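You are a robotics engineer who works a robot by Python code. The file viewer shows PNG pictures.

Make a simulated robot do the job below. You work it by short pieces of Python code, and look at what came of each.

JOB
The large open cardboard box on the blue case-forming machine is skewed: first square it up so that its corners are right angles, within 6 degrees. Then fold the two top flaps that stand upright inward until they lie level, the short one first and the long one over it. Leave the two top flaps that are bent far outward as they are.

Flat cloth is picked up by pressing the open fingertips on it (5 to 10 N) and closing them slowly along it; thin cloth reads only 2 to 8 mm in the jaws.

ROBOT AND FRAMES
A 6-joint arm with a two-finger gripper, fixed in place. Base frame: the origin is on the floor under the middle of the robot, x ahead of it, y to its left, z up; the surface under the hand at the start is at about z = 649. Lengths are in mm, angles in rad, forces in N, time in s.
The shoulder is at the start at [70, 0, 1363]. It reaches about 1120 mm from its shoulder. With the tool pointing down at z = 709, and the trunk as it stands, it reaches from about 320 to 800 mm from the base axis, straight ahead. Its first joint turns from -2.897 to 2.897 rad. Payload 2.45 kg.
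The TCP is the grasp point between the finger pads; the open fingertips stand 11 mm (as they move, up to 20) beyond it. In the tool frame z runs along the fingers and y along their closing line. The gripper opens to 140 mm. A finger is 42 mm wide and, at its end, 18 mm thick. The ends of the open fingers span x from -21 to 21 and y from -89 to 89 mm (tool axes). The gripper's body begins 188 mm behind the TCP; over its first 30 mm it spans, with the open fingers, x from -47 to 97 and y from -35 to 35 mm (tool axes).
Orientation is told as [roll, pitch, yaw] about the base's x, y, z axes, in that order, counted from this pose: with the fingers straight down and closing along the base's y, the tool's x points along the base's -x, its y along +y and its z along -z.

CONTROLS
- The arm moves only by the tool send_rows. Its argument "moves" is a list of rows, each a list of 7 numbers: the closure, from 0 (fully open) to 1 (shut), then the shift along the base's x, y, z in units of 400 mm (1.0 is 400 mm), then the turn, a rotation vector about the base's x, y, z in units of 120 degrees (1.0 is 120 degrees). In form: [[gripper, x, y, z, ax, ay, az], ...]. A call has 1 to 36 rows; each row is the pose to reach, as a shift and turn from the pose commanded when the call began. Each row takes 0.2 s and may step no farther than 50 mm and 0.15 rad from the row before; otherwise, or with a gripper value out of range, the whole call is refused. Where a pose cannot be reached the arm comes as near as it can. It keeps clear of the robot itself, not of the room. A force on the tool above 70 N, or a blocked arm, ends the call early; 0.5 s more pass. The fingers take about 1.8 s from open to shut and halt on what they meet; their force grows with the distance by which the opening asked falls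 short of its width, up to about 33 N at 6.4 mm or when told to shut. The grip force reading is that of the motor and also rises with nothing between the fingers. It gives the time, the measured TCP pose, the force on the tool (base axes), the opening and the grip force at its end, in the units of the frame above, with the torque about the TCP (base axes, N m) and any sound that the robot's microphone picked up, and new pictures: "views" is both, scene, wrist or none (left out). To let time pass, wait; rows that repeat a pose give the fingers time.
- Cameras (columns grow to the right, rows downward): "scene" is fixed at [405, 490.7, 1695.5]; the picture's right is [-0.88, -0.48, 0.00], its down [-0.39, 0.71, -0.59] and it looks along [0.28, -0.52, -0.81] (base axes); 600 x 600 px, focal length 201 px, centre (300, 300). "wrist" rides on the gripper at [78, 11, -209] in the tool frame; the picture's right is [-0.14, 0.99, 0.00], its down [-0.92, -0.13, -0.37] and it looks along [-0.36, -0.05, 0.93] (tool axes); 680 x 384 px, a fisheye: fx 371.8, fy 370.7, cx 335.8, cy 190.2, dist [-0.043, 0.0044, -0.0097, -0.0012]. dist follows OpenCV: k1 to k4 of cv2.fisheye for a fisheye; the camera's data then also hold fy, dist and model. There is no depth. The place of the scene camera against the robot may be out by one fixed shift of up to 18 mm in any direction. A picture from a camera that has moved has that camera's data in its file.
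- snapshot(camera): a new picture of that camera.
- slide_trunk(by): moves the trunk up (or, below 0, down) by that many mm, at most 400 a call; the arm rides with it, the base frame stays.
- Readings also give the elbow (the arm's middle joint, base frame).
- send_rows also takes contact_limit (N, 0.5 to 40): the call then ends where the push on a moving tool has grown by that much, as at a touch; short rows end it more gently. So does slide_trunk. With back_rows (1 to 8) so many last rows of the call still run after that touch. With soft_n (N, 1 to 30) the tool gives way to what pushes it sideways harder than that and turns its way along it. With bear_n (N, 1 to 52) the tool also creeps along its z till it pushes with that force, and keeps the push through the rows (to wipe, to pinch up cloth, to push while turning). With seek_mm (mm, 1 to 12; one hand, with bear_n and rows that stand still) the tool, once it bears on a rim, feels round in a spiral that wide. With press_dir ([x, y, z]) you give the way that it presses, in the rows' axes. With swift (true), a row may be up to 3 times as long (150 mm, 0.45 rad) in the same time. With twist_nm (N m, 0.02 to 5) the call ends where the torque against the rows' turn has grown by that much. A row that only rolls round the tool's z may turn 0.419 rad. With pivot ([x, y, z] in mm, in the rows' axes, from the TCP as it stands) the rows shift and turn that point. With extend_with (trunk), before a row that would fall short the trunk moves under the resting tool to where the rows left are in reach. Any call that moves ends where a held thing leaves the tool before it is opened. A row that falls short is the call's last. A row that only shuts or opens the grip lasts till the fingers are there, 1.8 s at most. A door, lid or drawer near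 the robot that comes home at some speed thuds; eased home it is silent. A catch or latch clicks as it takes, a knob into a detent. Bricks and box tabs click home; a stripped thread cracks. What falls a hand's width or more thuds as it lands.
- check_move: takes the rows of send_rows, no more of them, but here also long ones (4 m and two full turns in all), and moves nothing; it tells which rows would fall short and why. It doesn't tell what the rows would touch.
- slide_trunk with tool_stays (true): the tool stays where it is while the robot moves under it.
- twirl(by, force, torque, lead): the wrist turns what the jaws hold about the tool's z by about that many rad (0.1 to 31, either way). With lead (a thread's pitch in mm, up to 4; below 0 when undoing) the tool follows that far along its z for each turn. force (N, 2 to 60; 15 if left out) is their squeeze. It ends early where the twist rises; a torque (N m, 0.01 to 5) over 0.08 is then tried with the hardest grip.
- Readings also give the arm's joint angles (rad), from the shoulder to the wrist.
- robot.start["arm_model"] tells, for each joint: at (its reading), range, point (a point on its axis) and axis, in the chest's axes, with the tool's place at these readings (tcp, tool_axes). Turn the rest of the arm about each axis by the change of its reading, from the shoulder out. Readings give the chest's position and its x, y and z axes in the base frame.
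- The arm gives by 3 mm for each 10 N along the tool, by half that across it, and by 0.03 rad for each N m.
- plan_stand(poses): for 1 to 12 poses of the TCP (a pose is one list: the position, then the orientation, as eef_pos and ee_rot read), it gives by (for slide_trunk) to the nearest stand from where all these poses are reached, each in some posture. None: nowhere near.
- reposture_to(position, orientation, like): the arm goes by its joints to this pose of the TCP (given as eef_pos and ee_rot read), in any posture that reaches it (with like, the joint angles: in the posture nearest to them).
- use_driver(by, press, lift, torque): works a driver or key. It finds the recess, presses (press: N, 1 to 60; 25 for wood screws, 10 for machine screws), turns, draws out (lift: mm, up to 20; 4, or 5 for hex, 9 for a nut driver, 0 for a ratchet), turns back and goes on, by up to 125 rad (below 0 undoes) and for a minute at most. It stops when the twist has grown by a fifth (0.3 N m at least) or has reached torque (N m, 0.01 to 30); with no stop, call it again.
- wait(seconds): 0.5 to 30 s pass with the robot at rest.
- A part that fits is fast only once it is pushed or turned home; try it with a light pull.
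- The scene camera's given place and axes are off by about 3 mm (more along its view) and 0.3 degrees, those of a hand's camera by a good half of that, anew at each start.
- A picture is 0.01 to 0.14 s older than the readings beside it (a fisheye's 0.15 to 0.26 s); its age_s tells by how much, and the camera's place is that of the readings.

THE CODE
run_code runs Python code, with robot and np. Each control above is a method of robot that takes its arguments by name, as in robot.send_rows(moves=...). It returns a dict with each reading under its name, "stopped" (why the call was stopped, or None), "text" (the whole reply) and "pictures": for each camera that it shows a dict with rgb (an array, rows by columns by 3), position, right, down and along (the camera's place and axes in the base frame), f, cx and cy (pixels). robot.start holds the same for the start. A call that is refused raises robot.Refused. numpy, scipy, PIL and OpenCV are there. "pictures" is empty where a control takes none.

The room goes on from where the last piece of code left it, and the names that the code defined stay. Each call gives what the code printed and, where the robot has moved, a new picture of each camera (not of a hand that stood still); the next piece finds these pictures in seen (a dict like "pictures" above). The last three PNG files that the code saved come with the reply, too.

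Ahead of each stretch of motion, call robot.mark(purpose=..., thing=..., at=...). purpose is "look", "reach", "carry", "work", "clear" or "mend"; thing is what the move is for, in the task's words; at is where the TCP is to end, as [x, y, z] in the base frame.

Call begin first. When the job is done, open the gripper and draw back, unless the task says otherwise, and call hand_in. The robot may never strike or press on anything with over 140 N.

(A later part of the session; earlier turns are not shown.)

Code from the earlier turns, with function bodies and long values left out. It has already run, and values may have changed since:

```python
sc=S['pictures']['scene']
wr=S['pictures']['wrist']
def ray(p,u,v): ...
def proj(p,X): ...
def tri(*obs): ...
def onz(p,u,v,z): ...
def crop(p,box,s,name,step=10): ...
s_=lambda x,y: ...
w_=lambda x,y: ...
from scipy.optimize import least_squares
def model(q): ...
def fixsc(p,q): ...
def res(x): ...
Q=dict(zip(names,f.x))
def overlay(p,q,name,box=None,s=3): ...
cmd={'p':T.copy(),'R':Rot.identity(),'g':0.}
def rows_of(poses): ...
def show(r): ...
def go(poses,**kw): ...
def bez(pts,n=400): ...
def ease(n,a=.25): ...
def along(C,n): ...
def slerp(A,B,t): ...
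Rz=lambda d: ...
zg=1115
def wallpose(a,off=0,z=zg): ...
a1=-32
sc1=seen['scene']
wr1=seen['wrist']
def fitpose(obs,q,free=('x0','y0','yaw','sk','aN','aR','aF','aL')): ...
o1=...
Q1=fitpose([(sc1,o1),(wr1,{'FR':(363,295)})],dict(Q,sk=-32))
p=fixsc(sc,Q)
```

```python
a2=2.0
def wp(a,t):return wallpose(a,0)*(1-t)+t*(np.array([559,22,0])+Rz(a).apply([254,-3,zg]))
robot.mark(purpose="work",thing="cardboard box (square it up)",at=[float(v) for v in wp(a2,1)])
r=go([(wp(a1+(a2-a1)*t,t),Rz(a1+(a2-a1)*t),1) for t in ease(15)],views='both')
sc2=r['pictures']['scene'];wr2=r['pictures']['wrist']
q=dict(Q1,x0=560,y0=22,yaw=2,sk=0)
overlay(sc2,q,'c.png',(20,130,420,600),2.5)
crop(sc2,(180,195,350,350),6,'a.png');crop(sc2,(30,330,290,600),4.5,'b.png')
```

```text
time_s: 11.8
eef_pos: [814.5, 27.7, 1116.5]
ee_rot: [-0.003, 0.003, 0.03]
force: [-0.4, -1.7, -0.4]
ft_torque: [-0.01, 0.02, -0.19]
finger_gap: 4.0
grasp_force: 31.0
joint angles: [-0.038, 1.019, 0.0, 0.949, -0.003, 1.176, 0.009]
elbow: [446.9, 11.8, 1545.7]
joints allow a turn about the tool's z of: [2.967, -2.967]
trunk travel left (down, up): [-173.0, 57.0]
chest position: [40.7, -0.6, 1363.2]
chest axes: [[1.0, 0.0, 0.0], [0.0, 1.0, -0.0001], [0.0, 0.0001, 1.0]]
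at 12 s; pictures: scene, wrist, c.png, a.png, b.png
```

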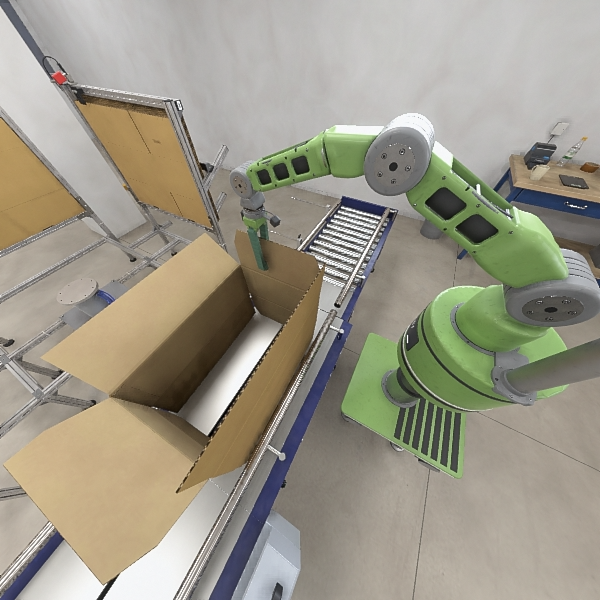

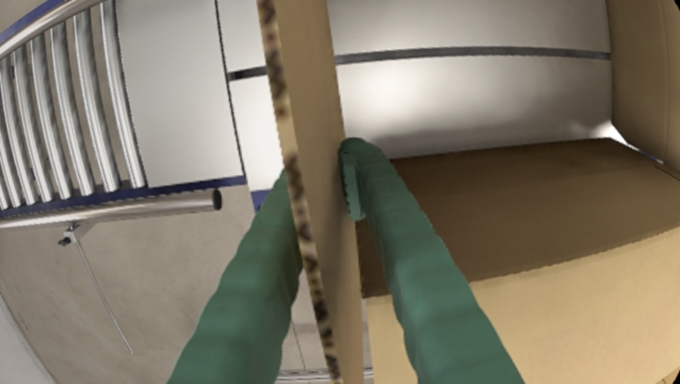

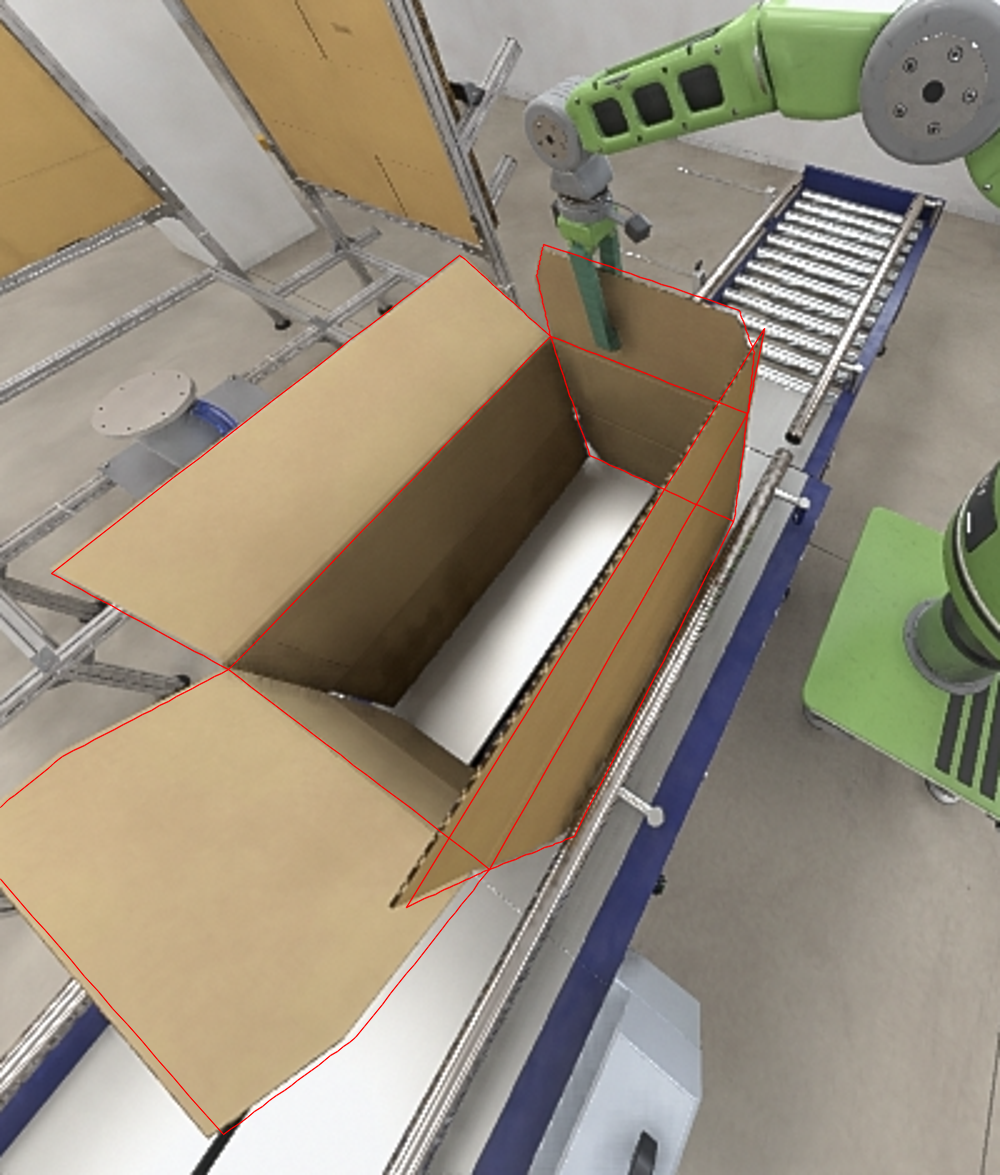

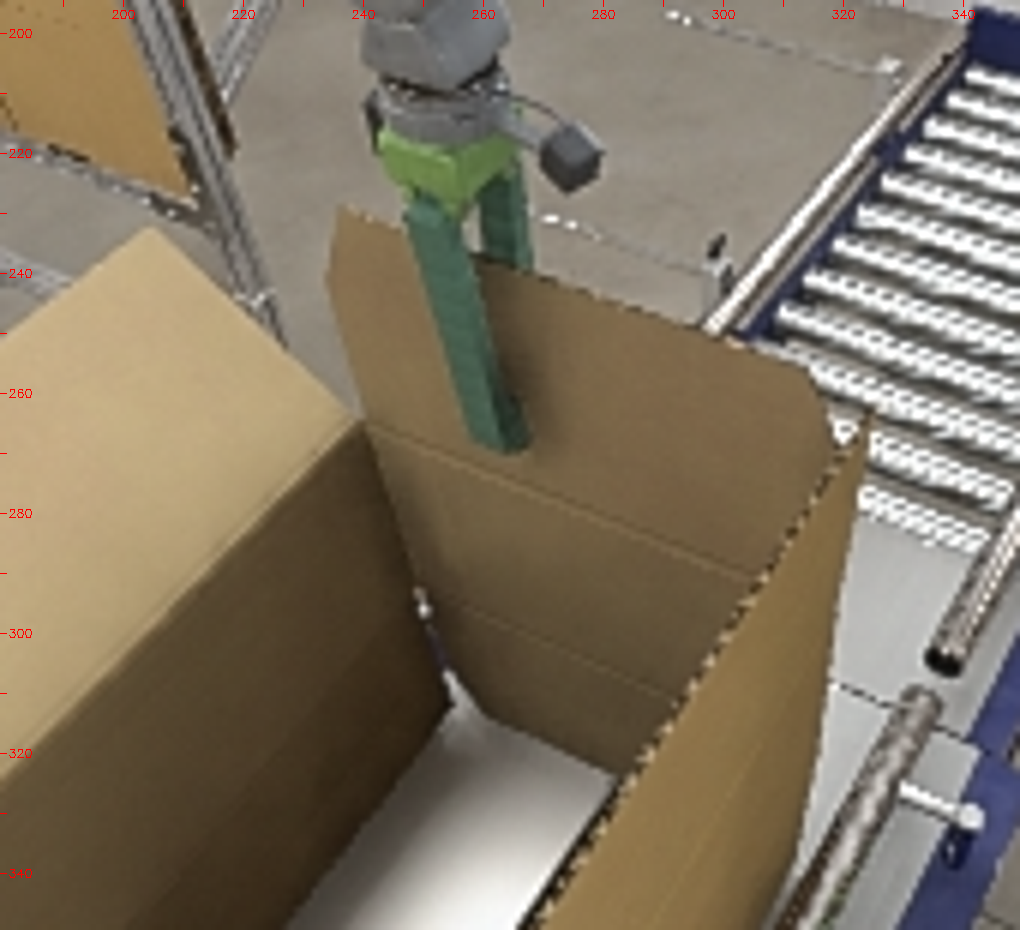

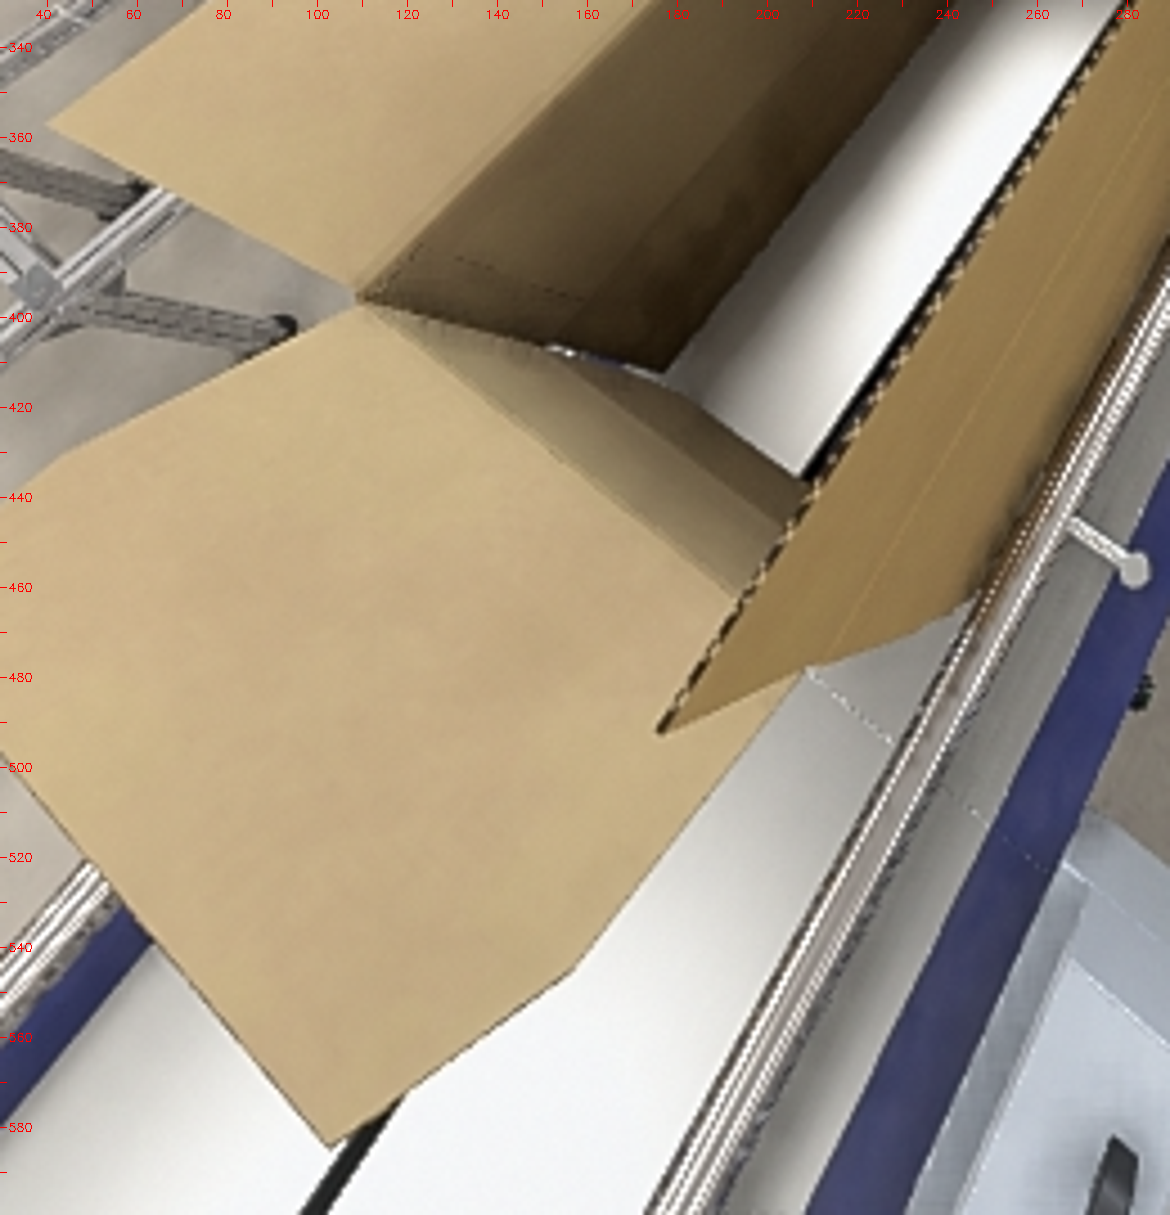

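```python
o2={'Ft0':(204.5,232),'FR':(239.7,264.3),'Rt1':(236,228.7),'Rt0':(313.7,255.5),'Rc1':(233.7,241),'Nt0':(324.3,263),'NRb':(312.5,338),'FRb':(255.3,311.5),'Ft1':(39.7,357.2),'FL':(109,396.3),'FLm':(151,406.7),'FLb':(177.3,412.5),'Lc1':(43,431),'Lt1':(3,464.5),'Lt0':(102.7,584.3),'Lc0':(156.7,545),'Nt1':(176.2,492.5),'NL':(212.5,478)}
Q2=fitpose([(sc2,o2),(wr2,{'FR':(363,297),'FLb':(610,137)})],q)
p=fixsc(sc2,Q)
A,B,C_=[onz(p,*o2[k],Q['H']) for k in('FR','FL','NL')]
ang=lambda u,v:np.degrees(np.arccos(u@v/np.linalg.norm(u)/np.linalg.norm(v)))
print(A,B,C_,ang(A-B,C_-B))
for i in range(3):
    s=robot.snapshot(camera='scene');print(s.get('force'),s.get('ft_torque'),s.get('time_s'))
```

```text
{'x0': 560.8, 'y0': 26.1, 'yaw': 1.4, 'sk': 0.0, 'aN': -2.5, 'aR': -1.7, 'aF': -50.1, 'aL': -49.6} 
res [-1.2 -0.2 -0.2 -0.3 -0.6 -0.5 -0.1 -0.1 -0.5 -0.8 -0.  -1.4  0.1  0.6 -0.   0.2 -0.2 -0.   0.3 -0.   0.8  0.4 -0.3  1.1 -0.4  0.3 -0.6 -0.7  0.4
  0.2 -0.1  0.6  0.3  0.1 -0.5 -0.6 -0.4 -0.9 -1.3  0.8]
[ 947.1   37.3 1049.9] [ 934.8  653.  1049.9] [ 543.6  642.9 1049.9] 89.66420346536091
None None None
None None None
None None None
at 12 s; pictures: none, as the robot has not moved
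```

```python
Rb=Rz(1.5);Hs=np.array([750,28.5,1049.]);gap=70;tipd=17
def sfold(th,rho=160,clr=0):
    t=np.radians(th);k=11.5+clr
    return Hs+Rb.apply([0,rho*np.sin(t)-k*np.cos(t)+gap/2+9,rho*np.cos(t)+k*np.sin(t)-9+tipd])
P0=cmd['p'].copy();P1=sfold(0,clr=22);print(P1)
robot.mark(purpose="reach",thing="upright short flap",at=[float(v) for v in P1])
R0=cmd['R']
r=go([(P0,R0,.75)]+[(P0+(P1-P0)*t,slerp(R0,Rb,t),.5) for t in ease(7)],views='both')
sc3=r['pictures']['scene'];wr3=r['pictures']['wrist']
overlay(sc3,Q2,'c.png',(0,130,400,600),2.5);overlay(wr3,Q2,'b.png',None,2)
```

```text
[ 749.7   39.  1217. ]
time_s: 14.5
eef_pos: [749.6, 38.4, 1219.1]
ee_rot: [-0.003, -0.004, 0.026]
force: [0.6, 0.5, -0.1]
ft_torque: [0.04, 0.01, 0.02]
finger_gap: 70.1
grasp_force: 0.0
joint angles: [-0.056, 0.735, 0.0, 1.216, -0.003, 1.185, 0.035]
elbow: [377.9, 17.9, 1645.9]
joints allow a turn about the tool's z of: [2.967, -2.967]
trunk travel left (down, up): [-173.0, 57.0]
chest position: [40.5, -0.6, 1363.2]
chest axes: [[1.0, 0.0, 0.0002], [0.0, 1.0, -0.0001], [-0.0002, 0.0001, 1.0]]
at 15 s; pictures: scene, wrist, c.png, b.png
```

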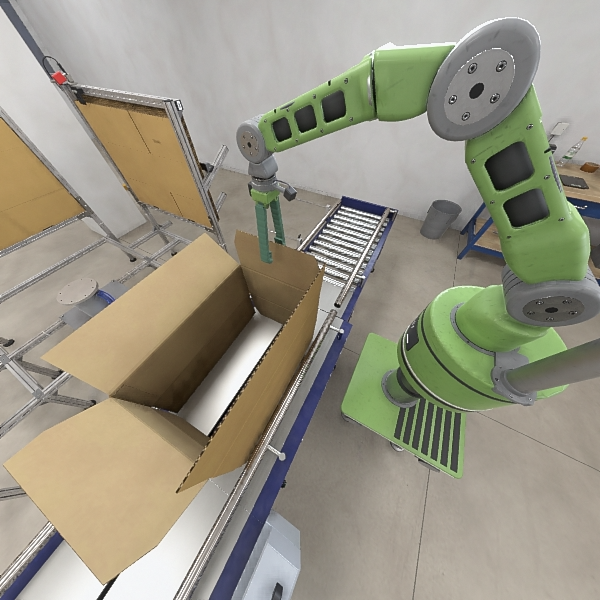

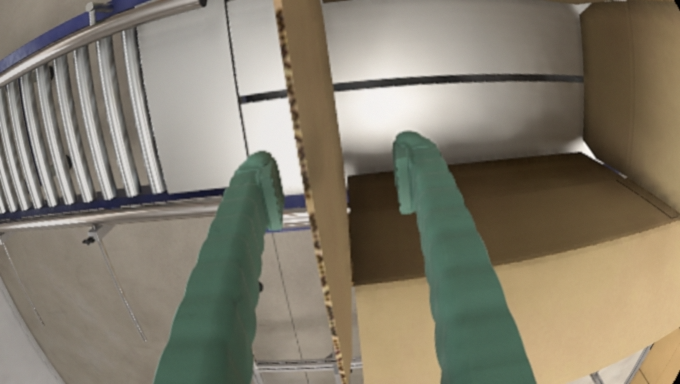

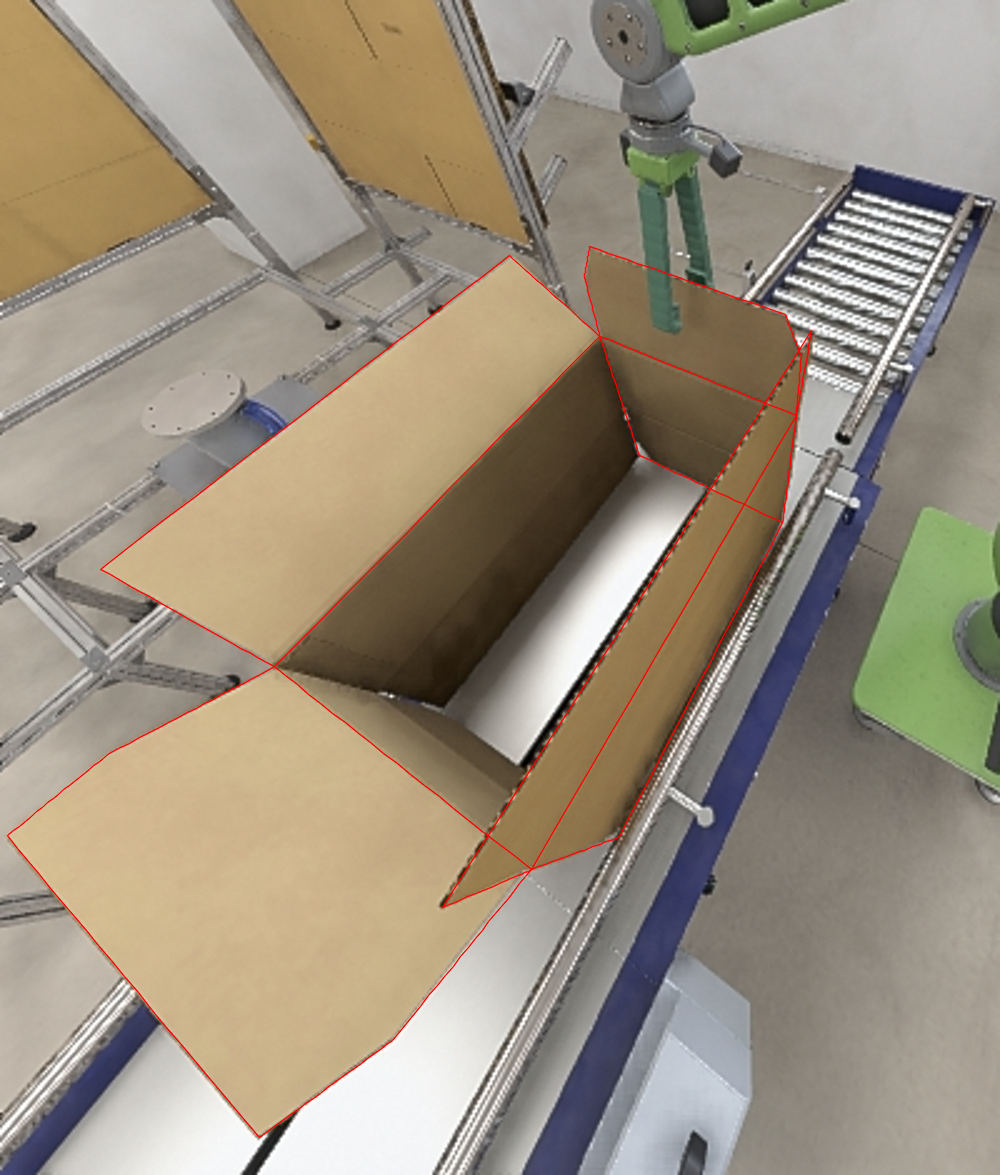

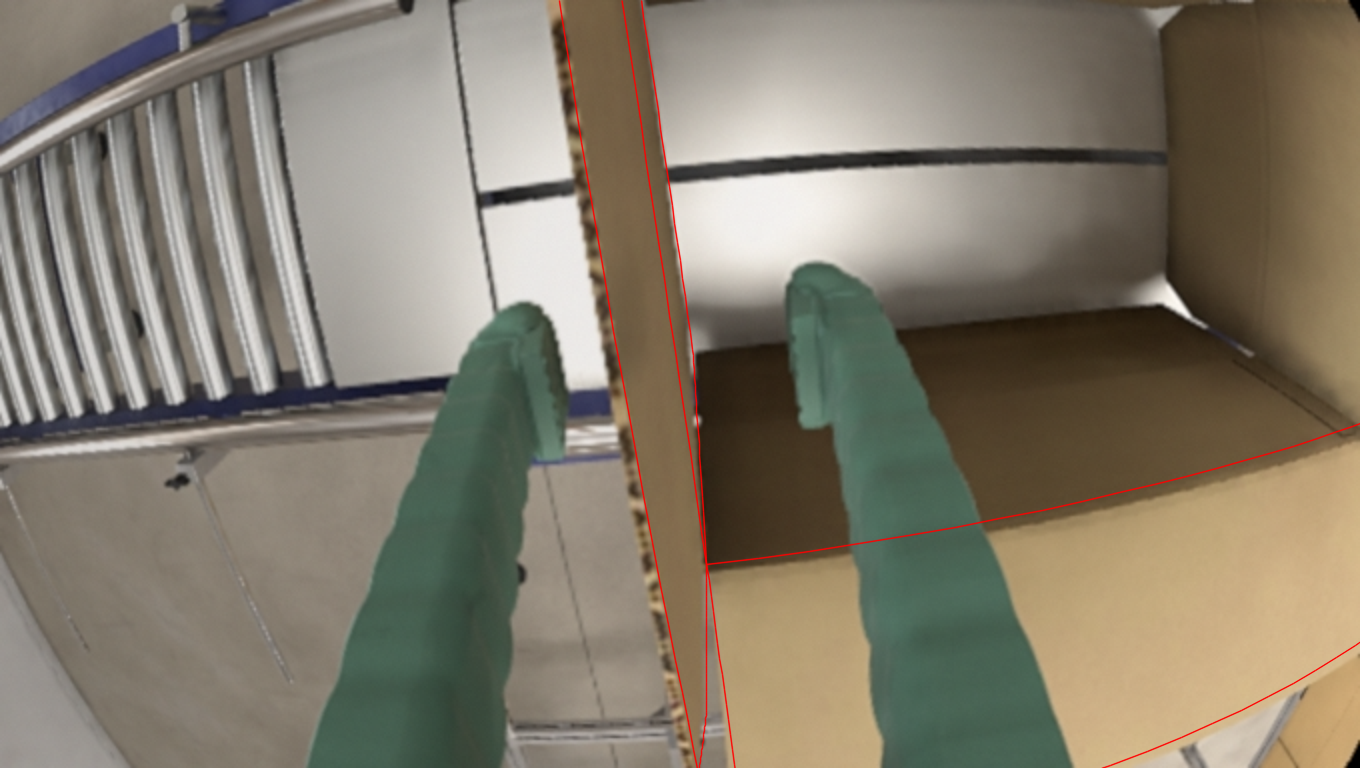

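```python
robot.mark(purpose="work",thing="upright short flap (fold inward)",at=[float(v) for v in sfold(90)])
C=np.vstack([bez([cmd['p'],sfold(0)],20)[:-1],[sfold(t) for t in np.linspace(0,22,50)]])
X,e=along(C,7)
r=go([(x,Rb,.5) for x in X],views='both')
sc4=r['pictures']['scene'];wr4=r['pictures']['wrist']
q=dict(Q2,aR=22)
overlay(sc4,q,'c.png',(0,130,400,600),2.5);overlay(wr4,q,'b.png',None,2)
```

```text
time_s: 16.4
eef_pos: [748.0, 121.6, 1209.3]
ee_rot: [-0.001, -0.001, 0.022]
force: [0.0, -0.1, 0.4]
ft_torque: [-0.03, -0.03, -0.03]
finger_gap: 70.1
grasp_force: 0.3
joint angles: [-0.178, 0.768, 0.0, 1.182, 0.0, 1.194, 0.152]
elbow: [383.3, 57.7, 1635.4]
joints allow a turn about the tool's z of: [2.793, -3.142]
trunk travel left (down, up): [-173.0, 57.0]
chest position: [40.8, -0.7, 1363.2]
chest axes: [[1.0, 0.0, 0.0], [0.0, 1.0, 0.0], [0.0, 0.0, 1.0]]
at 16 s; pictures: scene, wrist, c.png, b.png
```

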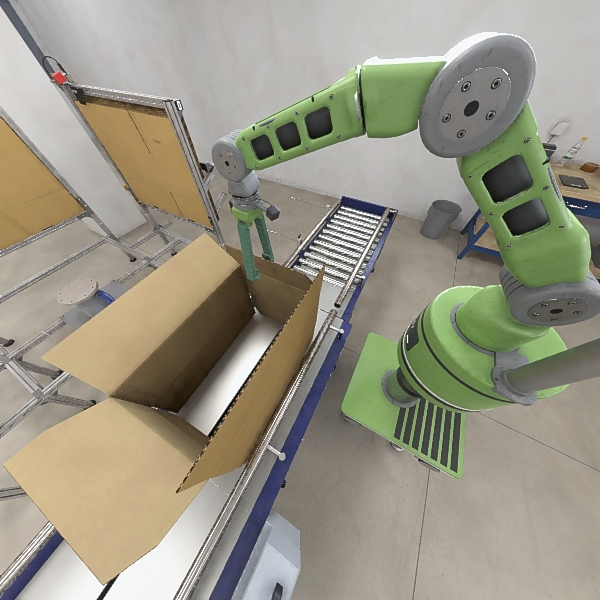

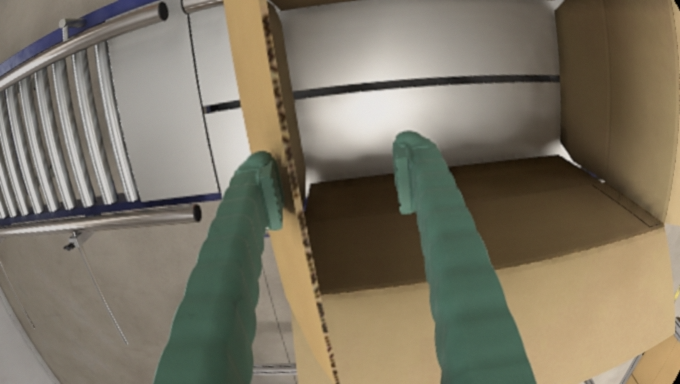

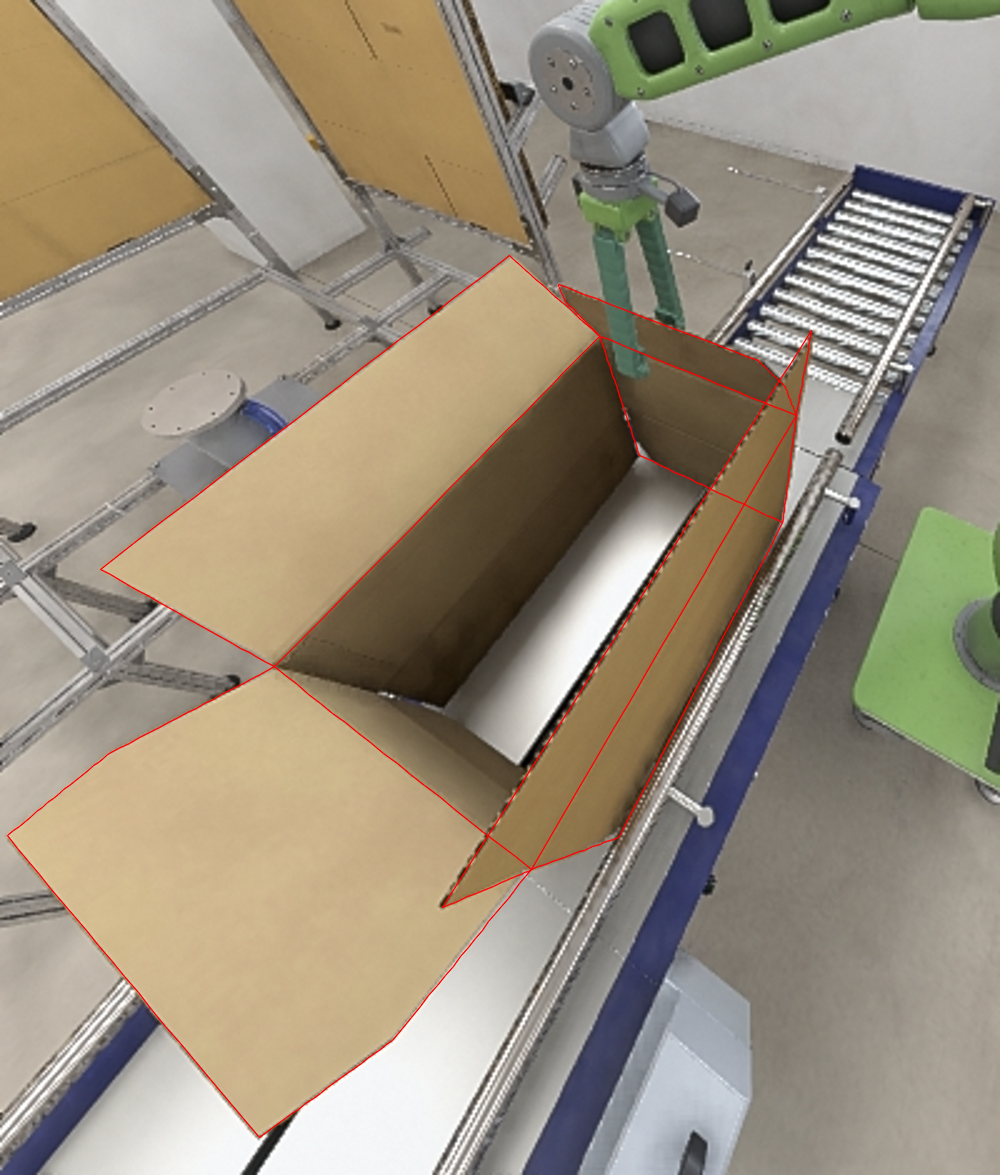

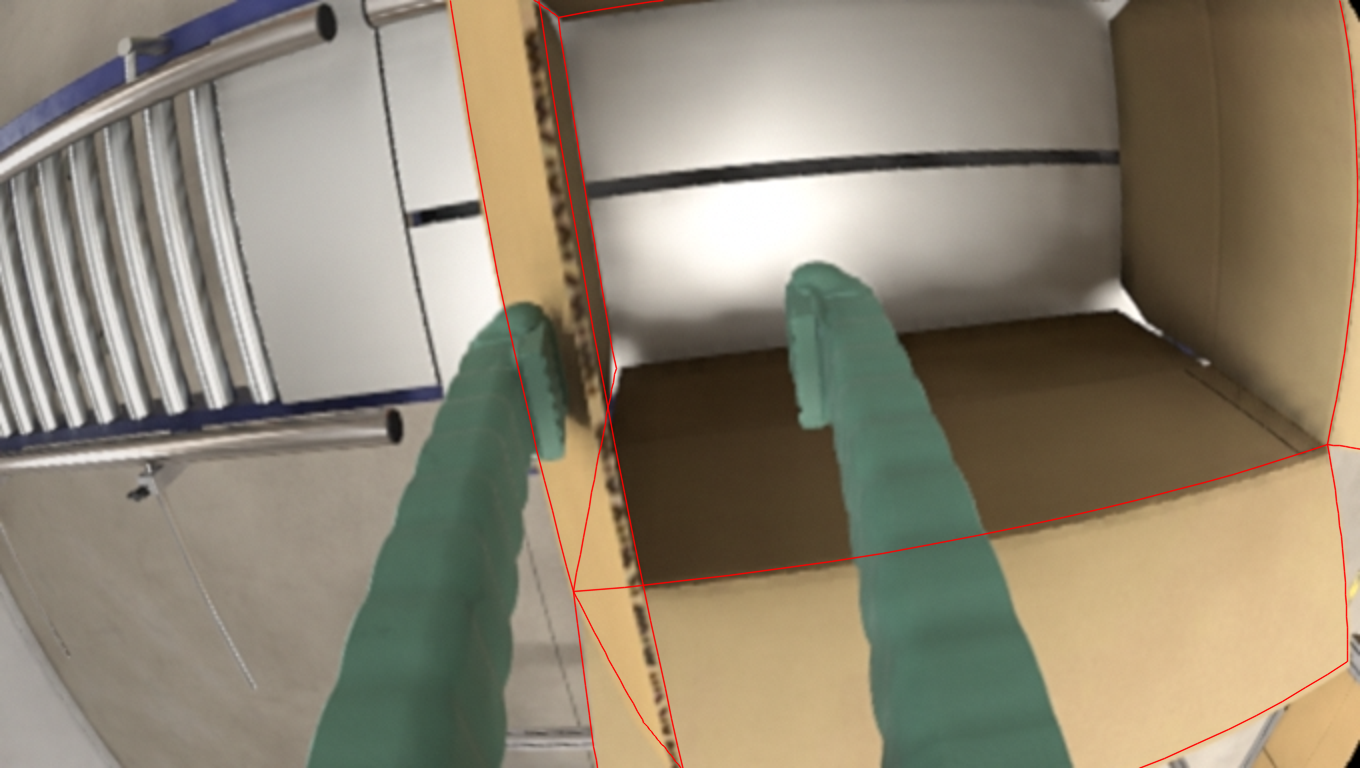

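```python
r=go([(sfold(22+(89-22)*t),Rb,.5) for t in ease(14,.3)],views='both')
sc5=r['pictures']['scene'];wr5=r['pictures']['wrist']
q=dict(Q2,aR=90)
overlay(sc5,q,'c.png',(170,200,350,380),6);overlay(wr5,q,'b.png',None,2);crop(sc5,(170,200,350,380),6,'a.png')
```

```text
time_s: 19.5
eef_pos: [744.1, 230.5, 1073.1]
ee_rot: [0.001, -0.001, 0.022]
force: [-0.3, 0.2, 0.5]
ft_torque: [-0.03, 0.0, -0.01]
finger_gap: 70.1
grasp_force: 0.1
joint angles: [-0.33, 0.974, 0.0, 1.159, 0.002, 1.007, 0.305]
elbow: [417.7, 118.3, 1560.6]
joints allow a turn about the tool's z of: [2.618, -3.316]
trunk travel left (down, up): [-173.0, 57.0]
chest position: [40.7, -0.7, 1363.2]
chest axes: [[1.0, 0.0, 0.0], [0.0, 1.0, 0.0], [0.0, 0.0, 1.0]]
at 20 s; pictures: scene, wrist, c.png, b.png, a.png
```

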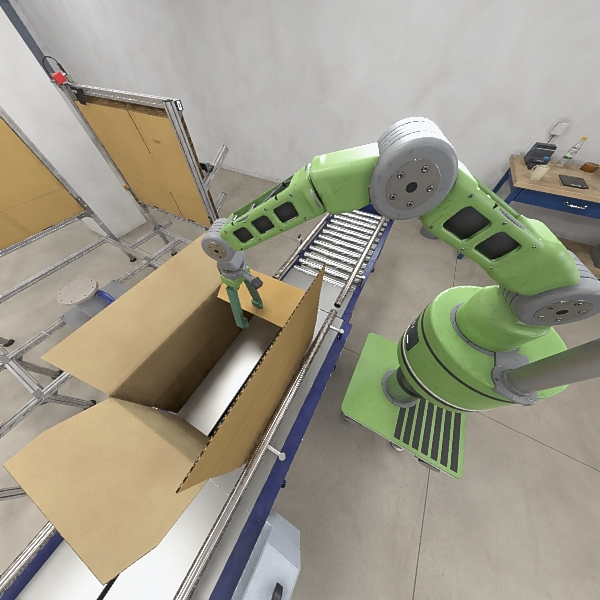

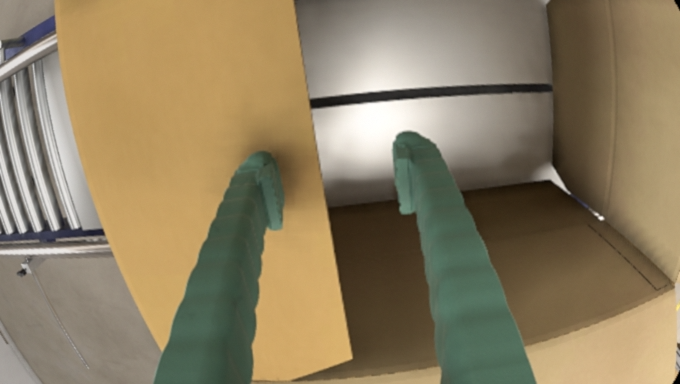

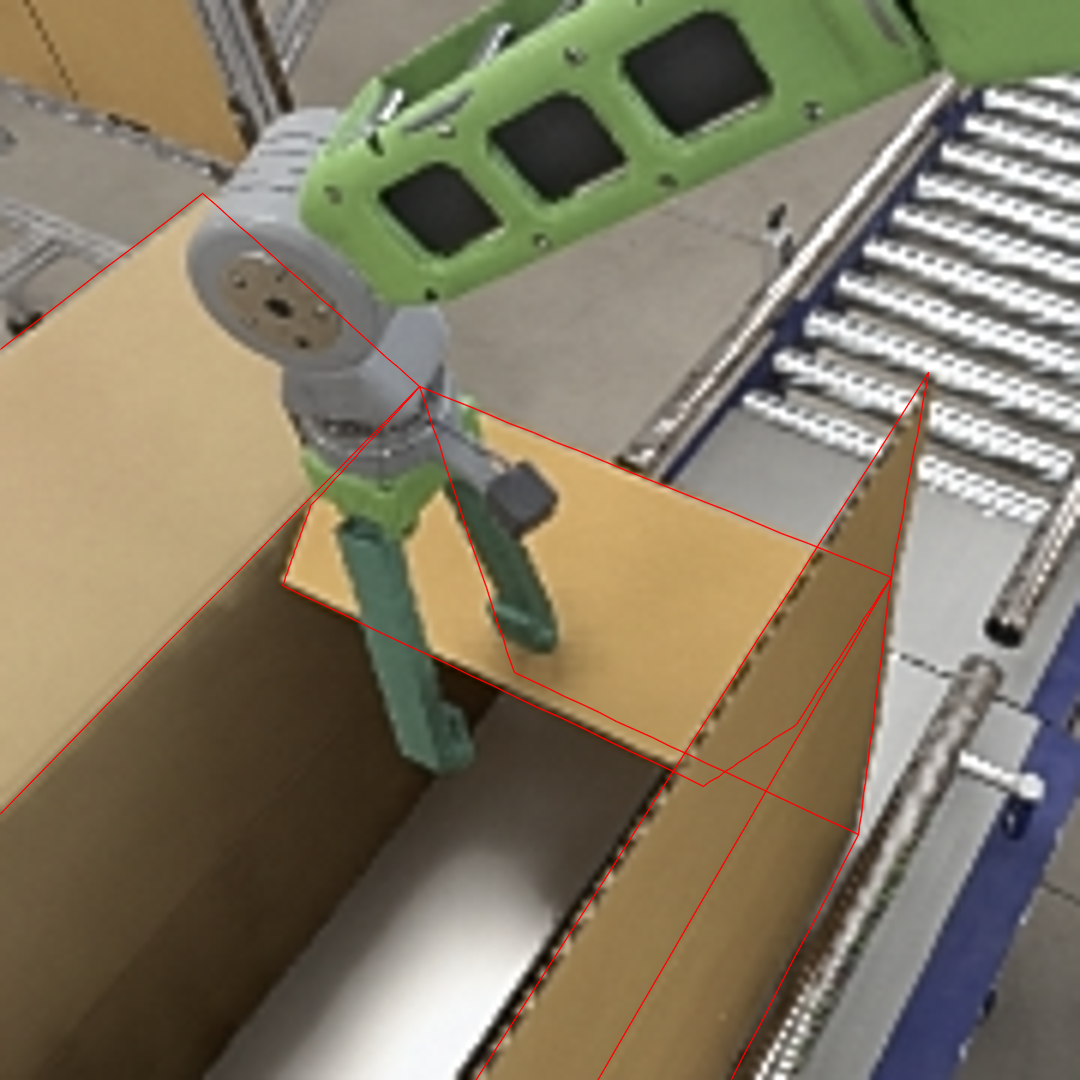

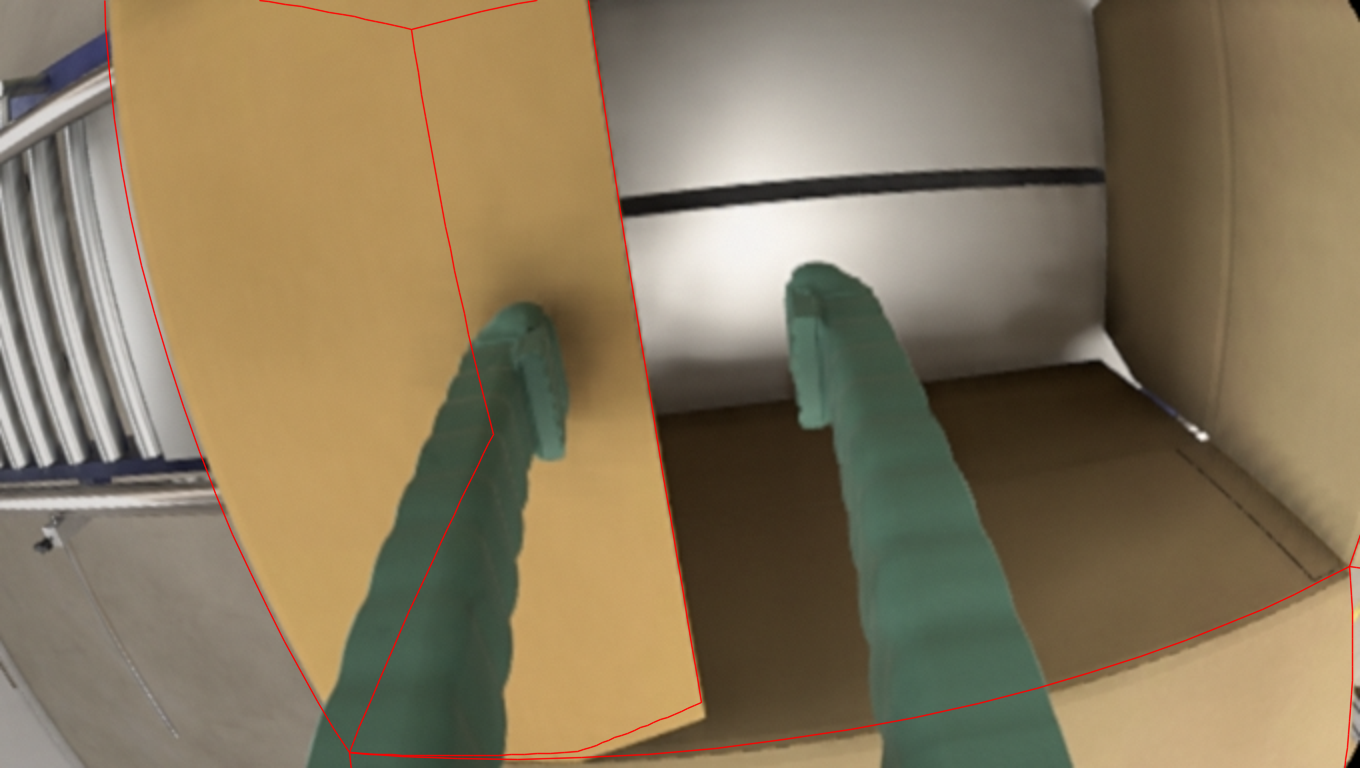

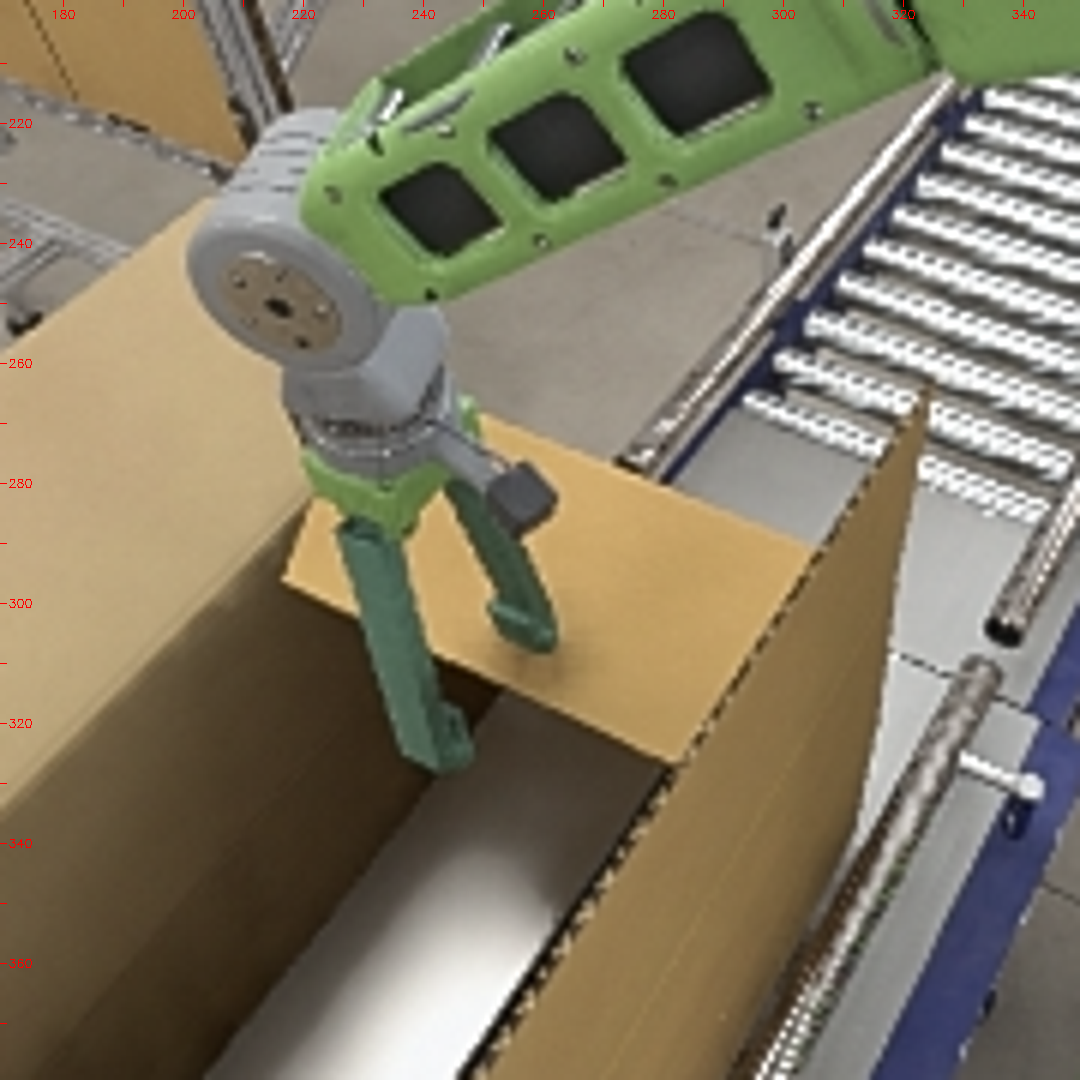

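```python
Hl=np.array([554.8,275,1050.])
def lfold(th,rho=160,clr=0):
    t=np.radians(th);k=11.5+clr
    return Hl+Rb.apply([rho*np.sin(t)-k*np.cos(t)-12,0,rho*np.cos(t)+k*np.sin(t)-9+tipd])
P0=cmd['p'].copy();P1=lfold(0,clr=32);apex=np.array([550,268,1300.])
C=np.vstack([bez([P0,P0+[-5,0,110],apex+[100,-12,0],apex]),bez([apex,apex+[-40,5,0],P1+[-3,0,55],P1])[1:]])
X,e=along(C,18)
dx=np.maximum(np.abs(C[:,0]-546.5)-24,0);dz=np.maximum(C[:,2]-tipd-1244,0)
print('min clearance',np.hypot(dx,dz).min(),P1)
mv=[(x,Rb,.5) for x in X]
chk=robot.check_move(moves=rows_of(mv+[(lfold(t),Rb,.5) for t in range(0,91,15)]))['text'];print(chk)
assert np.hypot(dx,dz).min()>18 and 'every row' in chk
robot.mark(purpose="reach",thing="upright long flap",at=[float(v) for v in P1])
r=go(mv,views='both')
sc6=r['pictures']['scene'];wr6=r['pictures']['wrist']
overlay(sc6,q,'c.png',(150,200,400,520),4);overlay(wr6,q,'b.png',None,2)
```

```text
min clearance 20.262973169828044 [ 499.3  273.5 1218. ]
every row is in reach
time_s: 23.4
eef_pos: [500.0, 272.9, 1218.8]
ee_rot: [0.001, 0.001, 0.022]
force: [0.4, -0.2, -0.5]
ft_torque: [0.0, -0.03, 0.0]
finger_gap: 70.1
grasp_force: 0.1
joint angles: [-0.564, 0.349, 0.0, 1.873, 0.002, 0.92, 0.538]
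elbow: [223.3, 94.6, 1739.9]
joints allow a turn about the tool's z of: [2.443, -3.491]
trunk travel left (down, up): [-173.0, 57.0]
chest position: [40.6, -0.7, 1363.2]
chest axes: [[1.0, 0.0, 0.0001], [0.0, 1.0, 0.0], [-0.0001, 0.0, 1.0]]
at 23 s; pictures: scene, wrist, c.png, b.png
```

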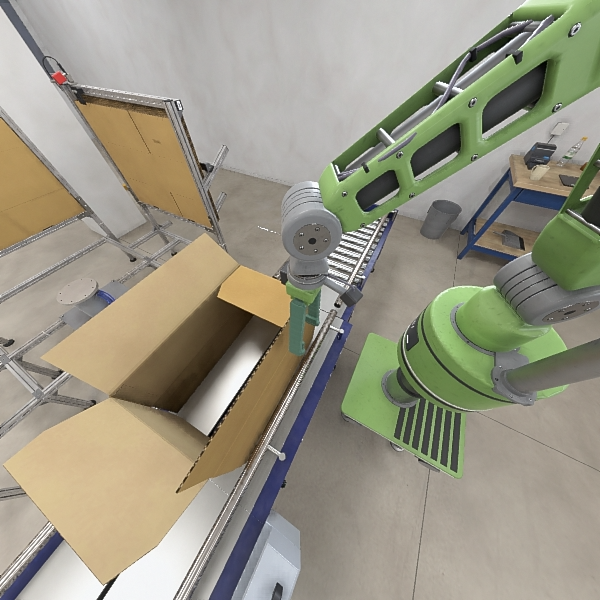

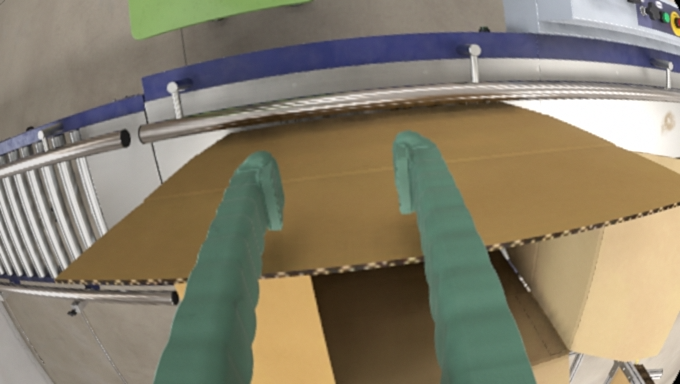

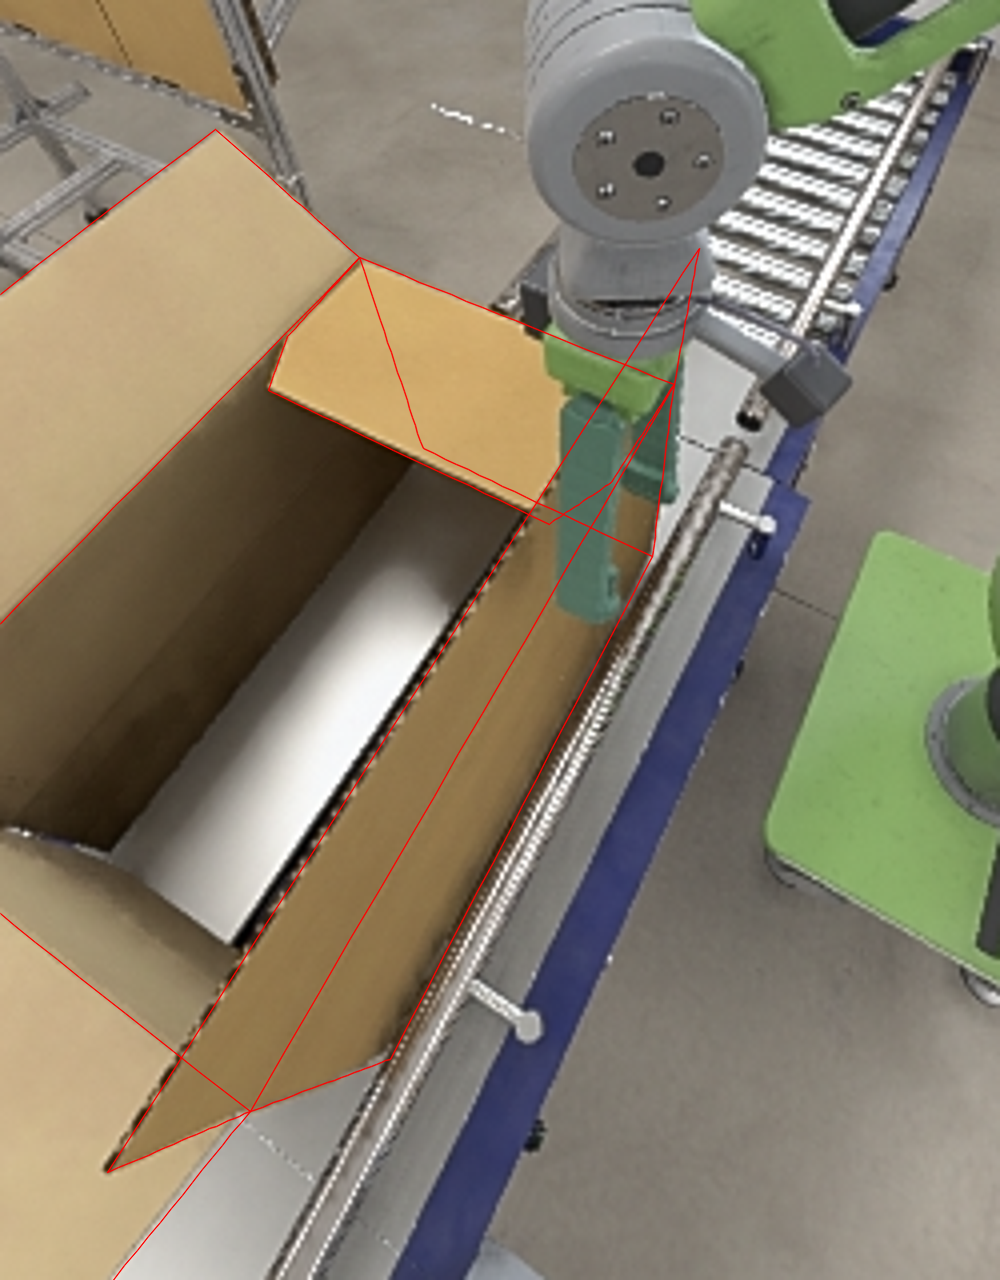

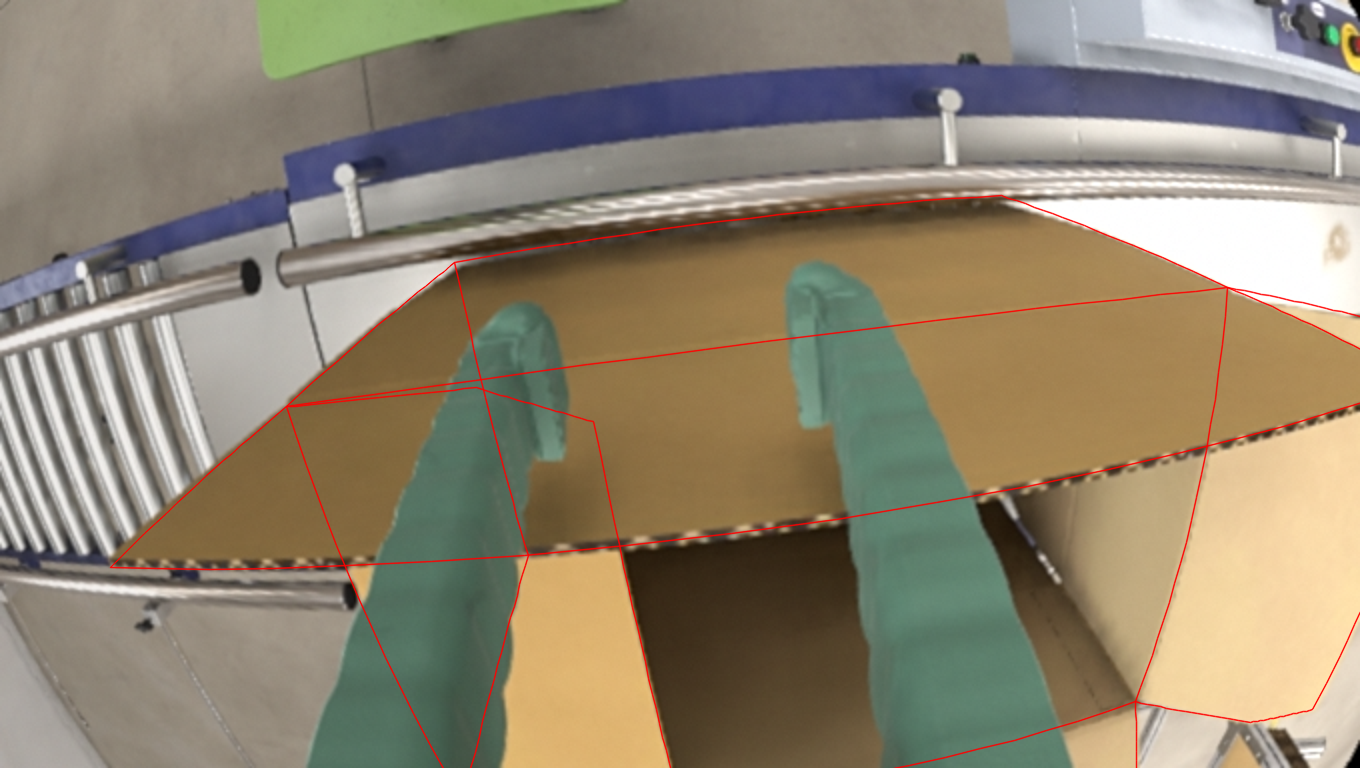

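```python
robot.mark(purpose="work",thing="upright long flap (fold inward over the short flap)",at=[float(v) for v in lfold(88)])
C=np.vstack([bez([cmd['p'],lfold(0)],20)[:-1],[lfold(t) for t in np.linspace(0,88,200)]])
X,e=along(C,19)
r=go([(x,Rb,.5) for x in X],views='both')
sc7=r['pictures']['scene'];wr7=r['pictures']['wrist']
q=dict(Q2,aR=90,aN=90)
overlay(sc7,q,'c.png',(100,220,350,520),4);overlay(wr7,q,'b.png',None,2);crop(sc7,(100,220,350,520),4,'a.png')
```

```text
time_s: 27.5
eef_pos: [703.1, 278.7, 1076.1]
ee_rot: [0.001, -0.001, 0.022]
force: [0.2, -0.5, 1.5]
ft_torque: [-0.02, -0.04, 0.01]
finger_gap: 70.1
grasp_force: 0.1
joint angles: [-0.414, 0.916, 0.0, 1.267, 0.002, 0.956, 0.387]
elbow: [394.6, 143.0, 1583.8]
joints allow a turn about the tool's z of: [2.618, -3.316]
trunk travel left (down, up): [-173.0, 57.0]
chest position: [40.7, -0.7, 1363.2]
chest axes: [[1.0, 0.0, 0.0], [0.0, 1.0, 0.0], [0.0, 0.0, 1.0]]
at 28 s; pictures: scene, wrist, c.png, b.png, a.png
```

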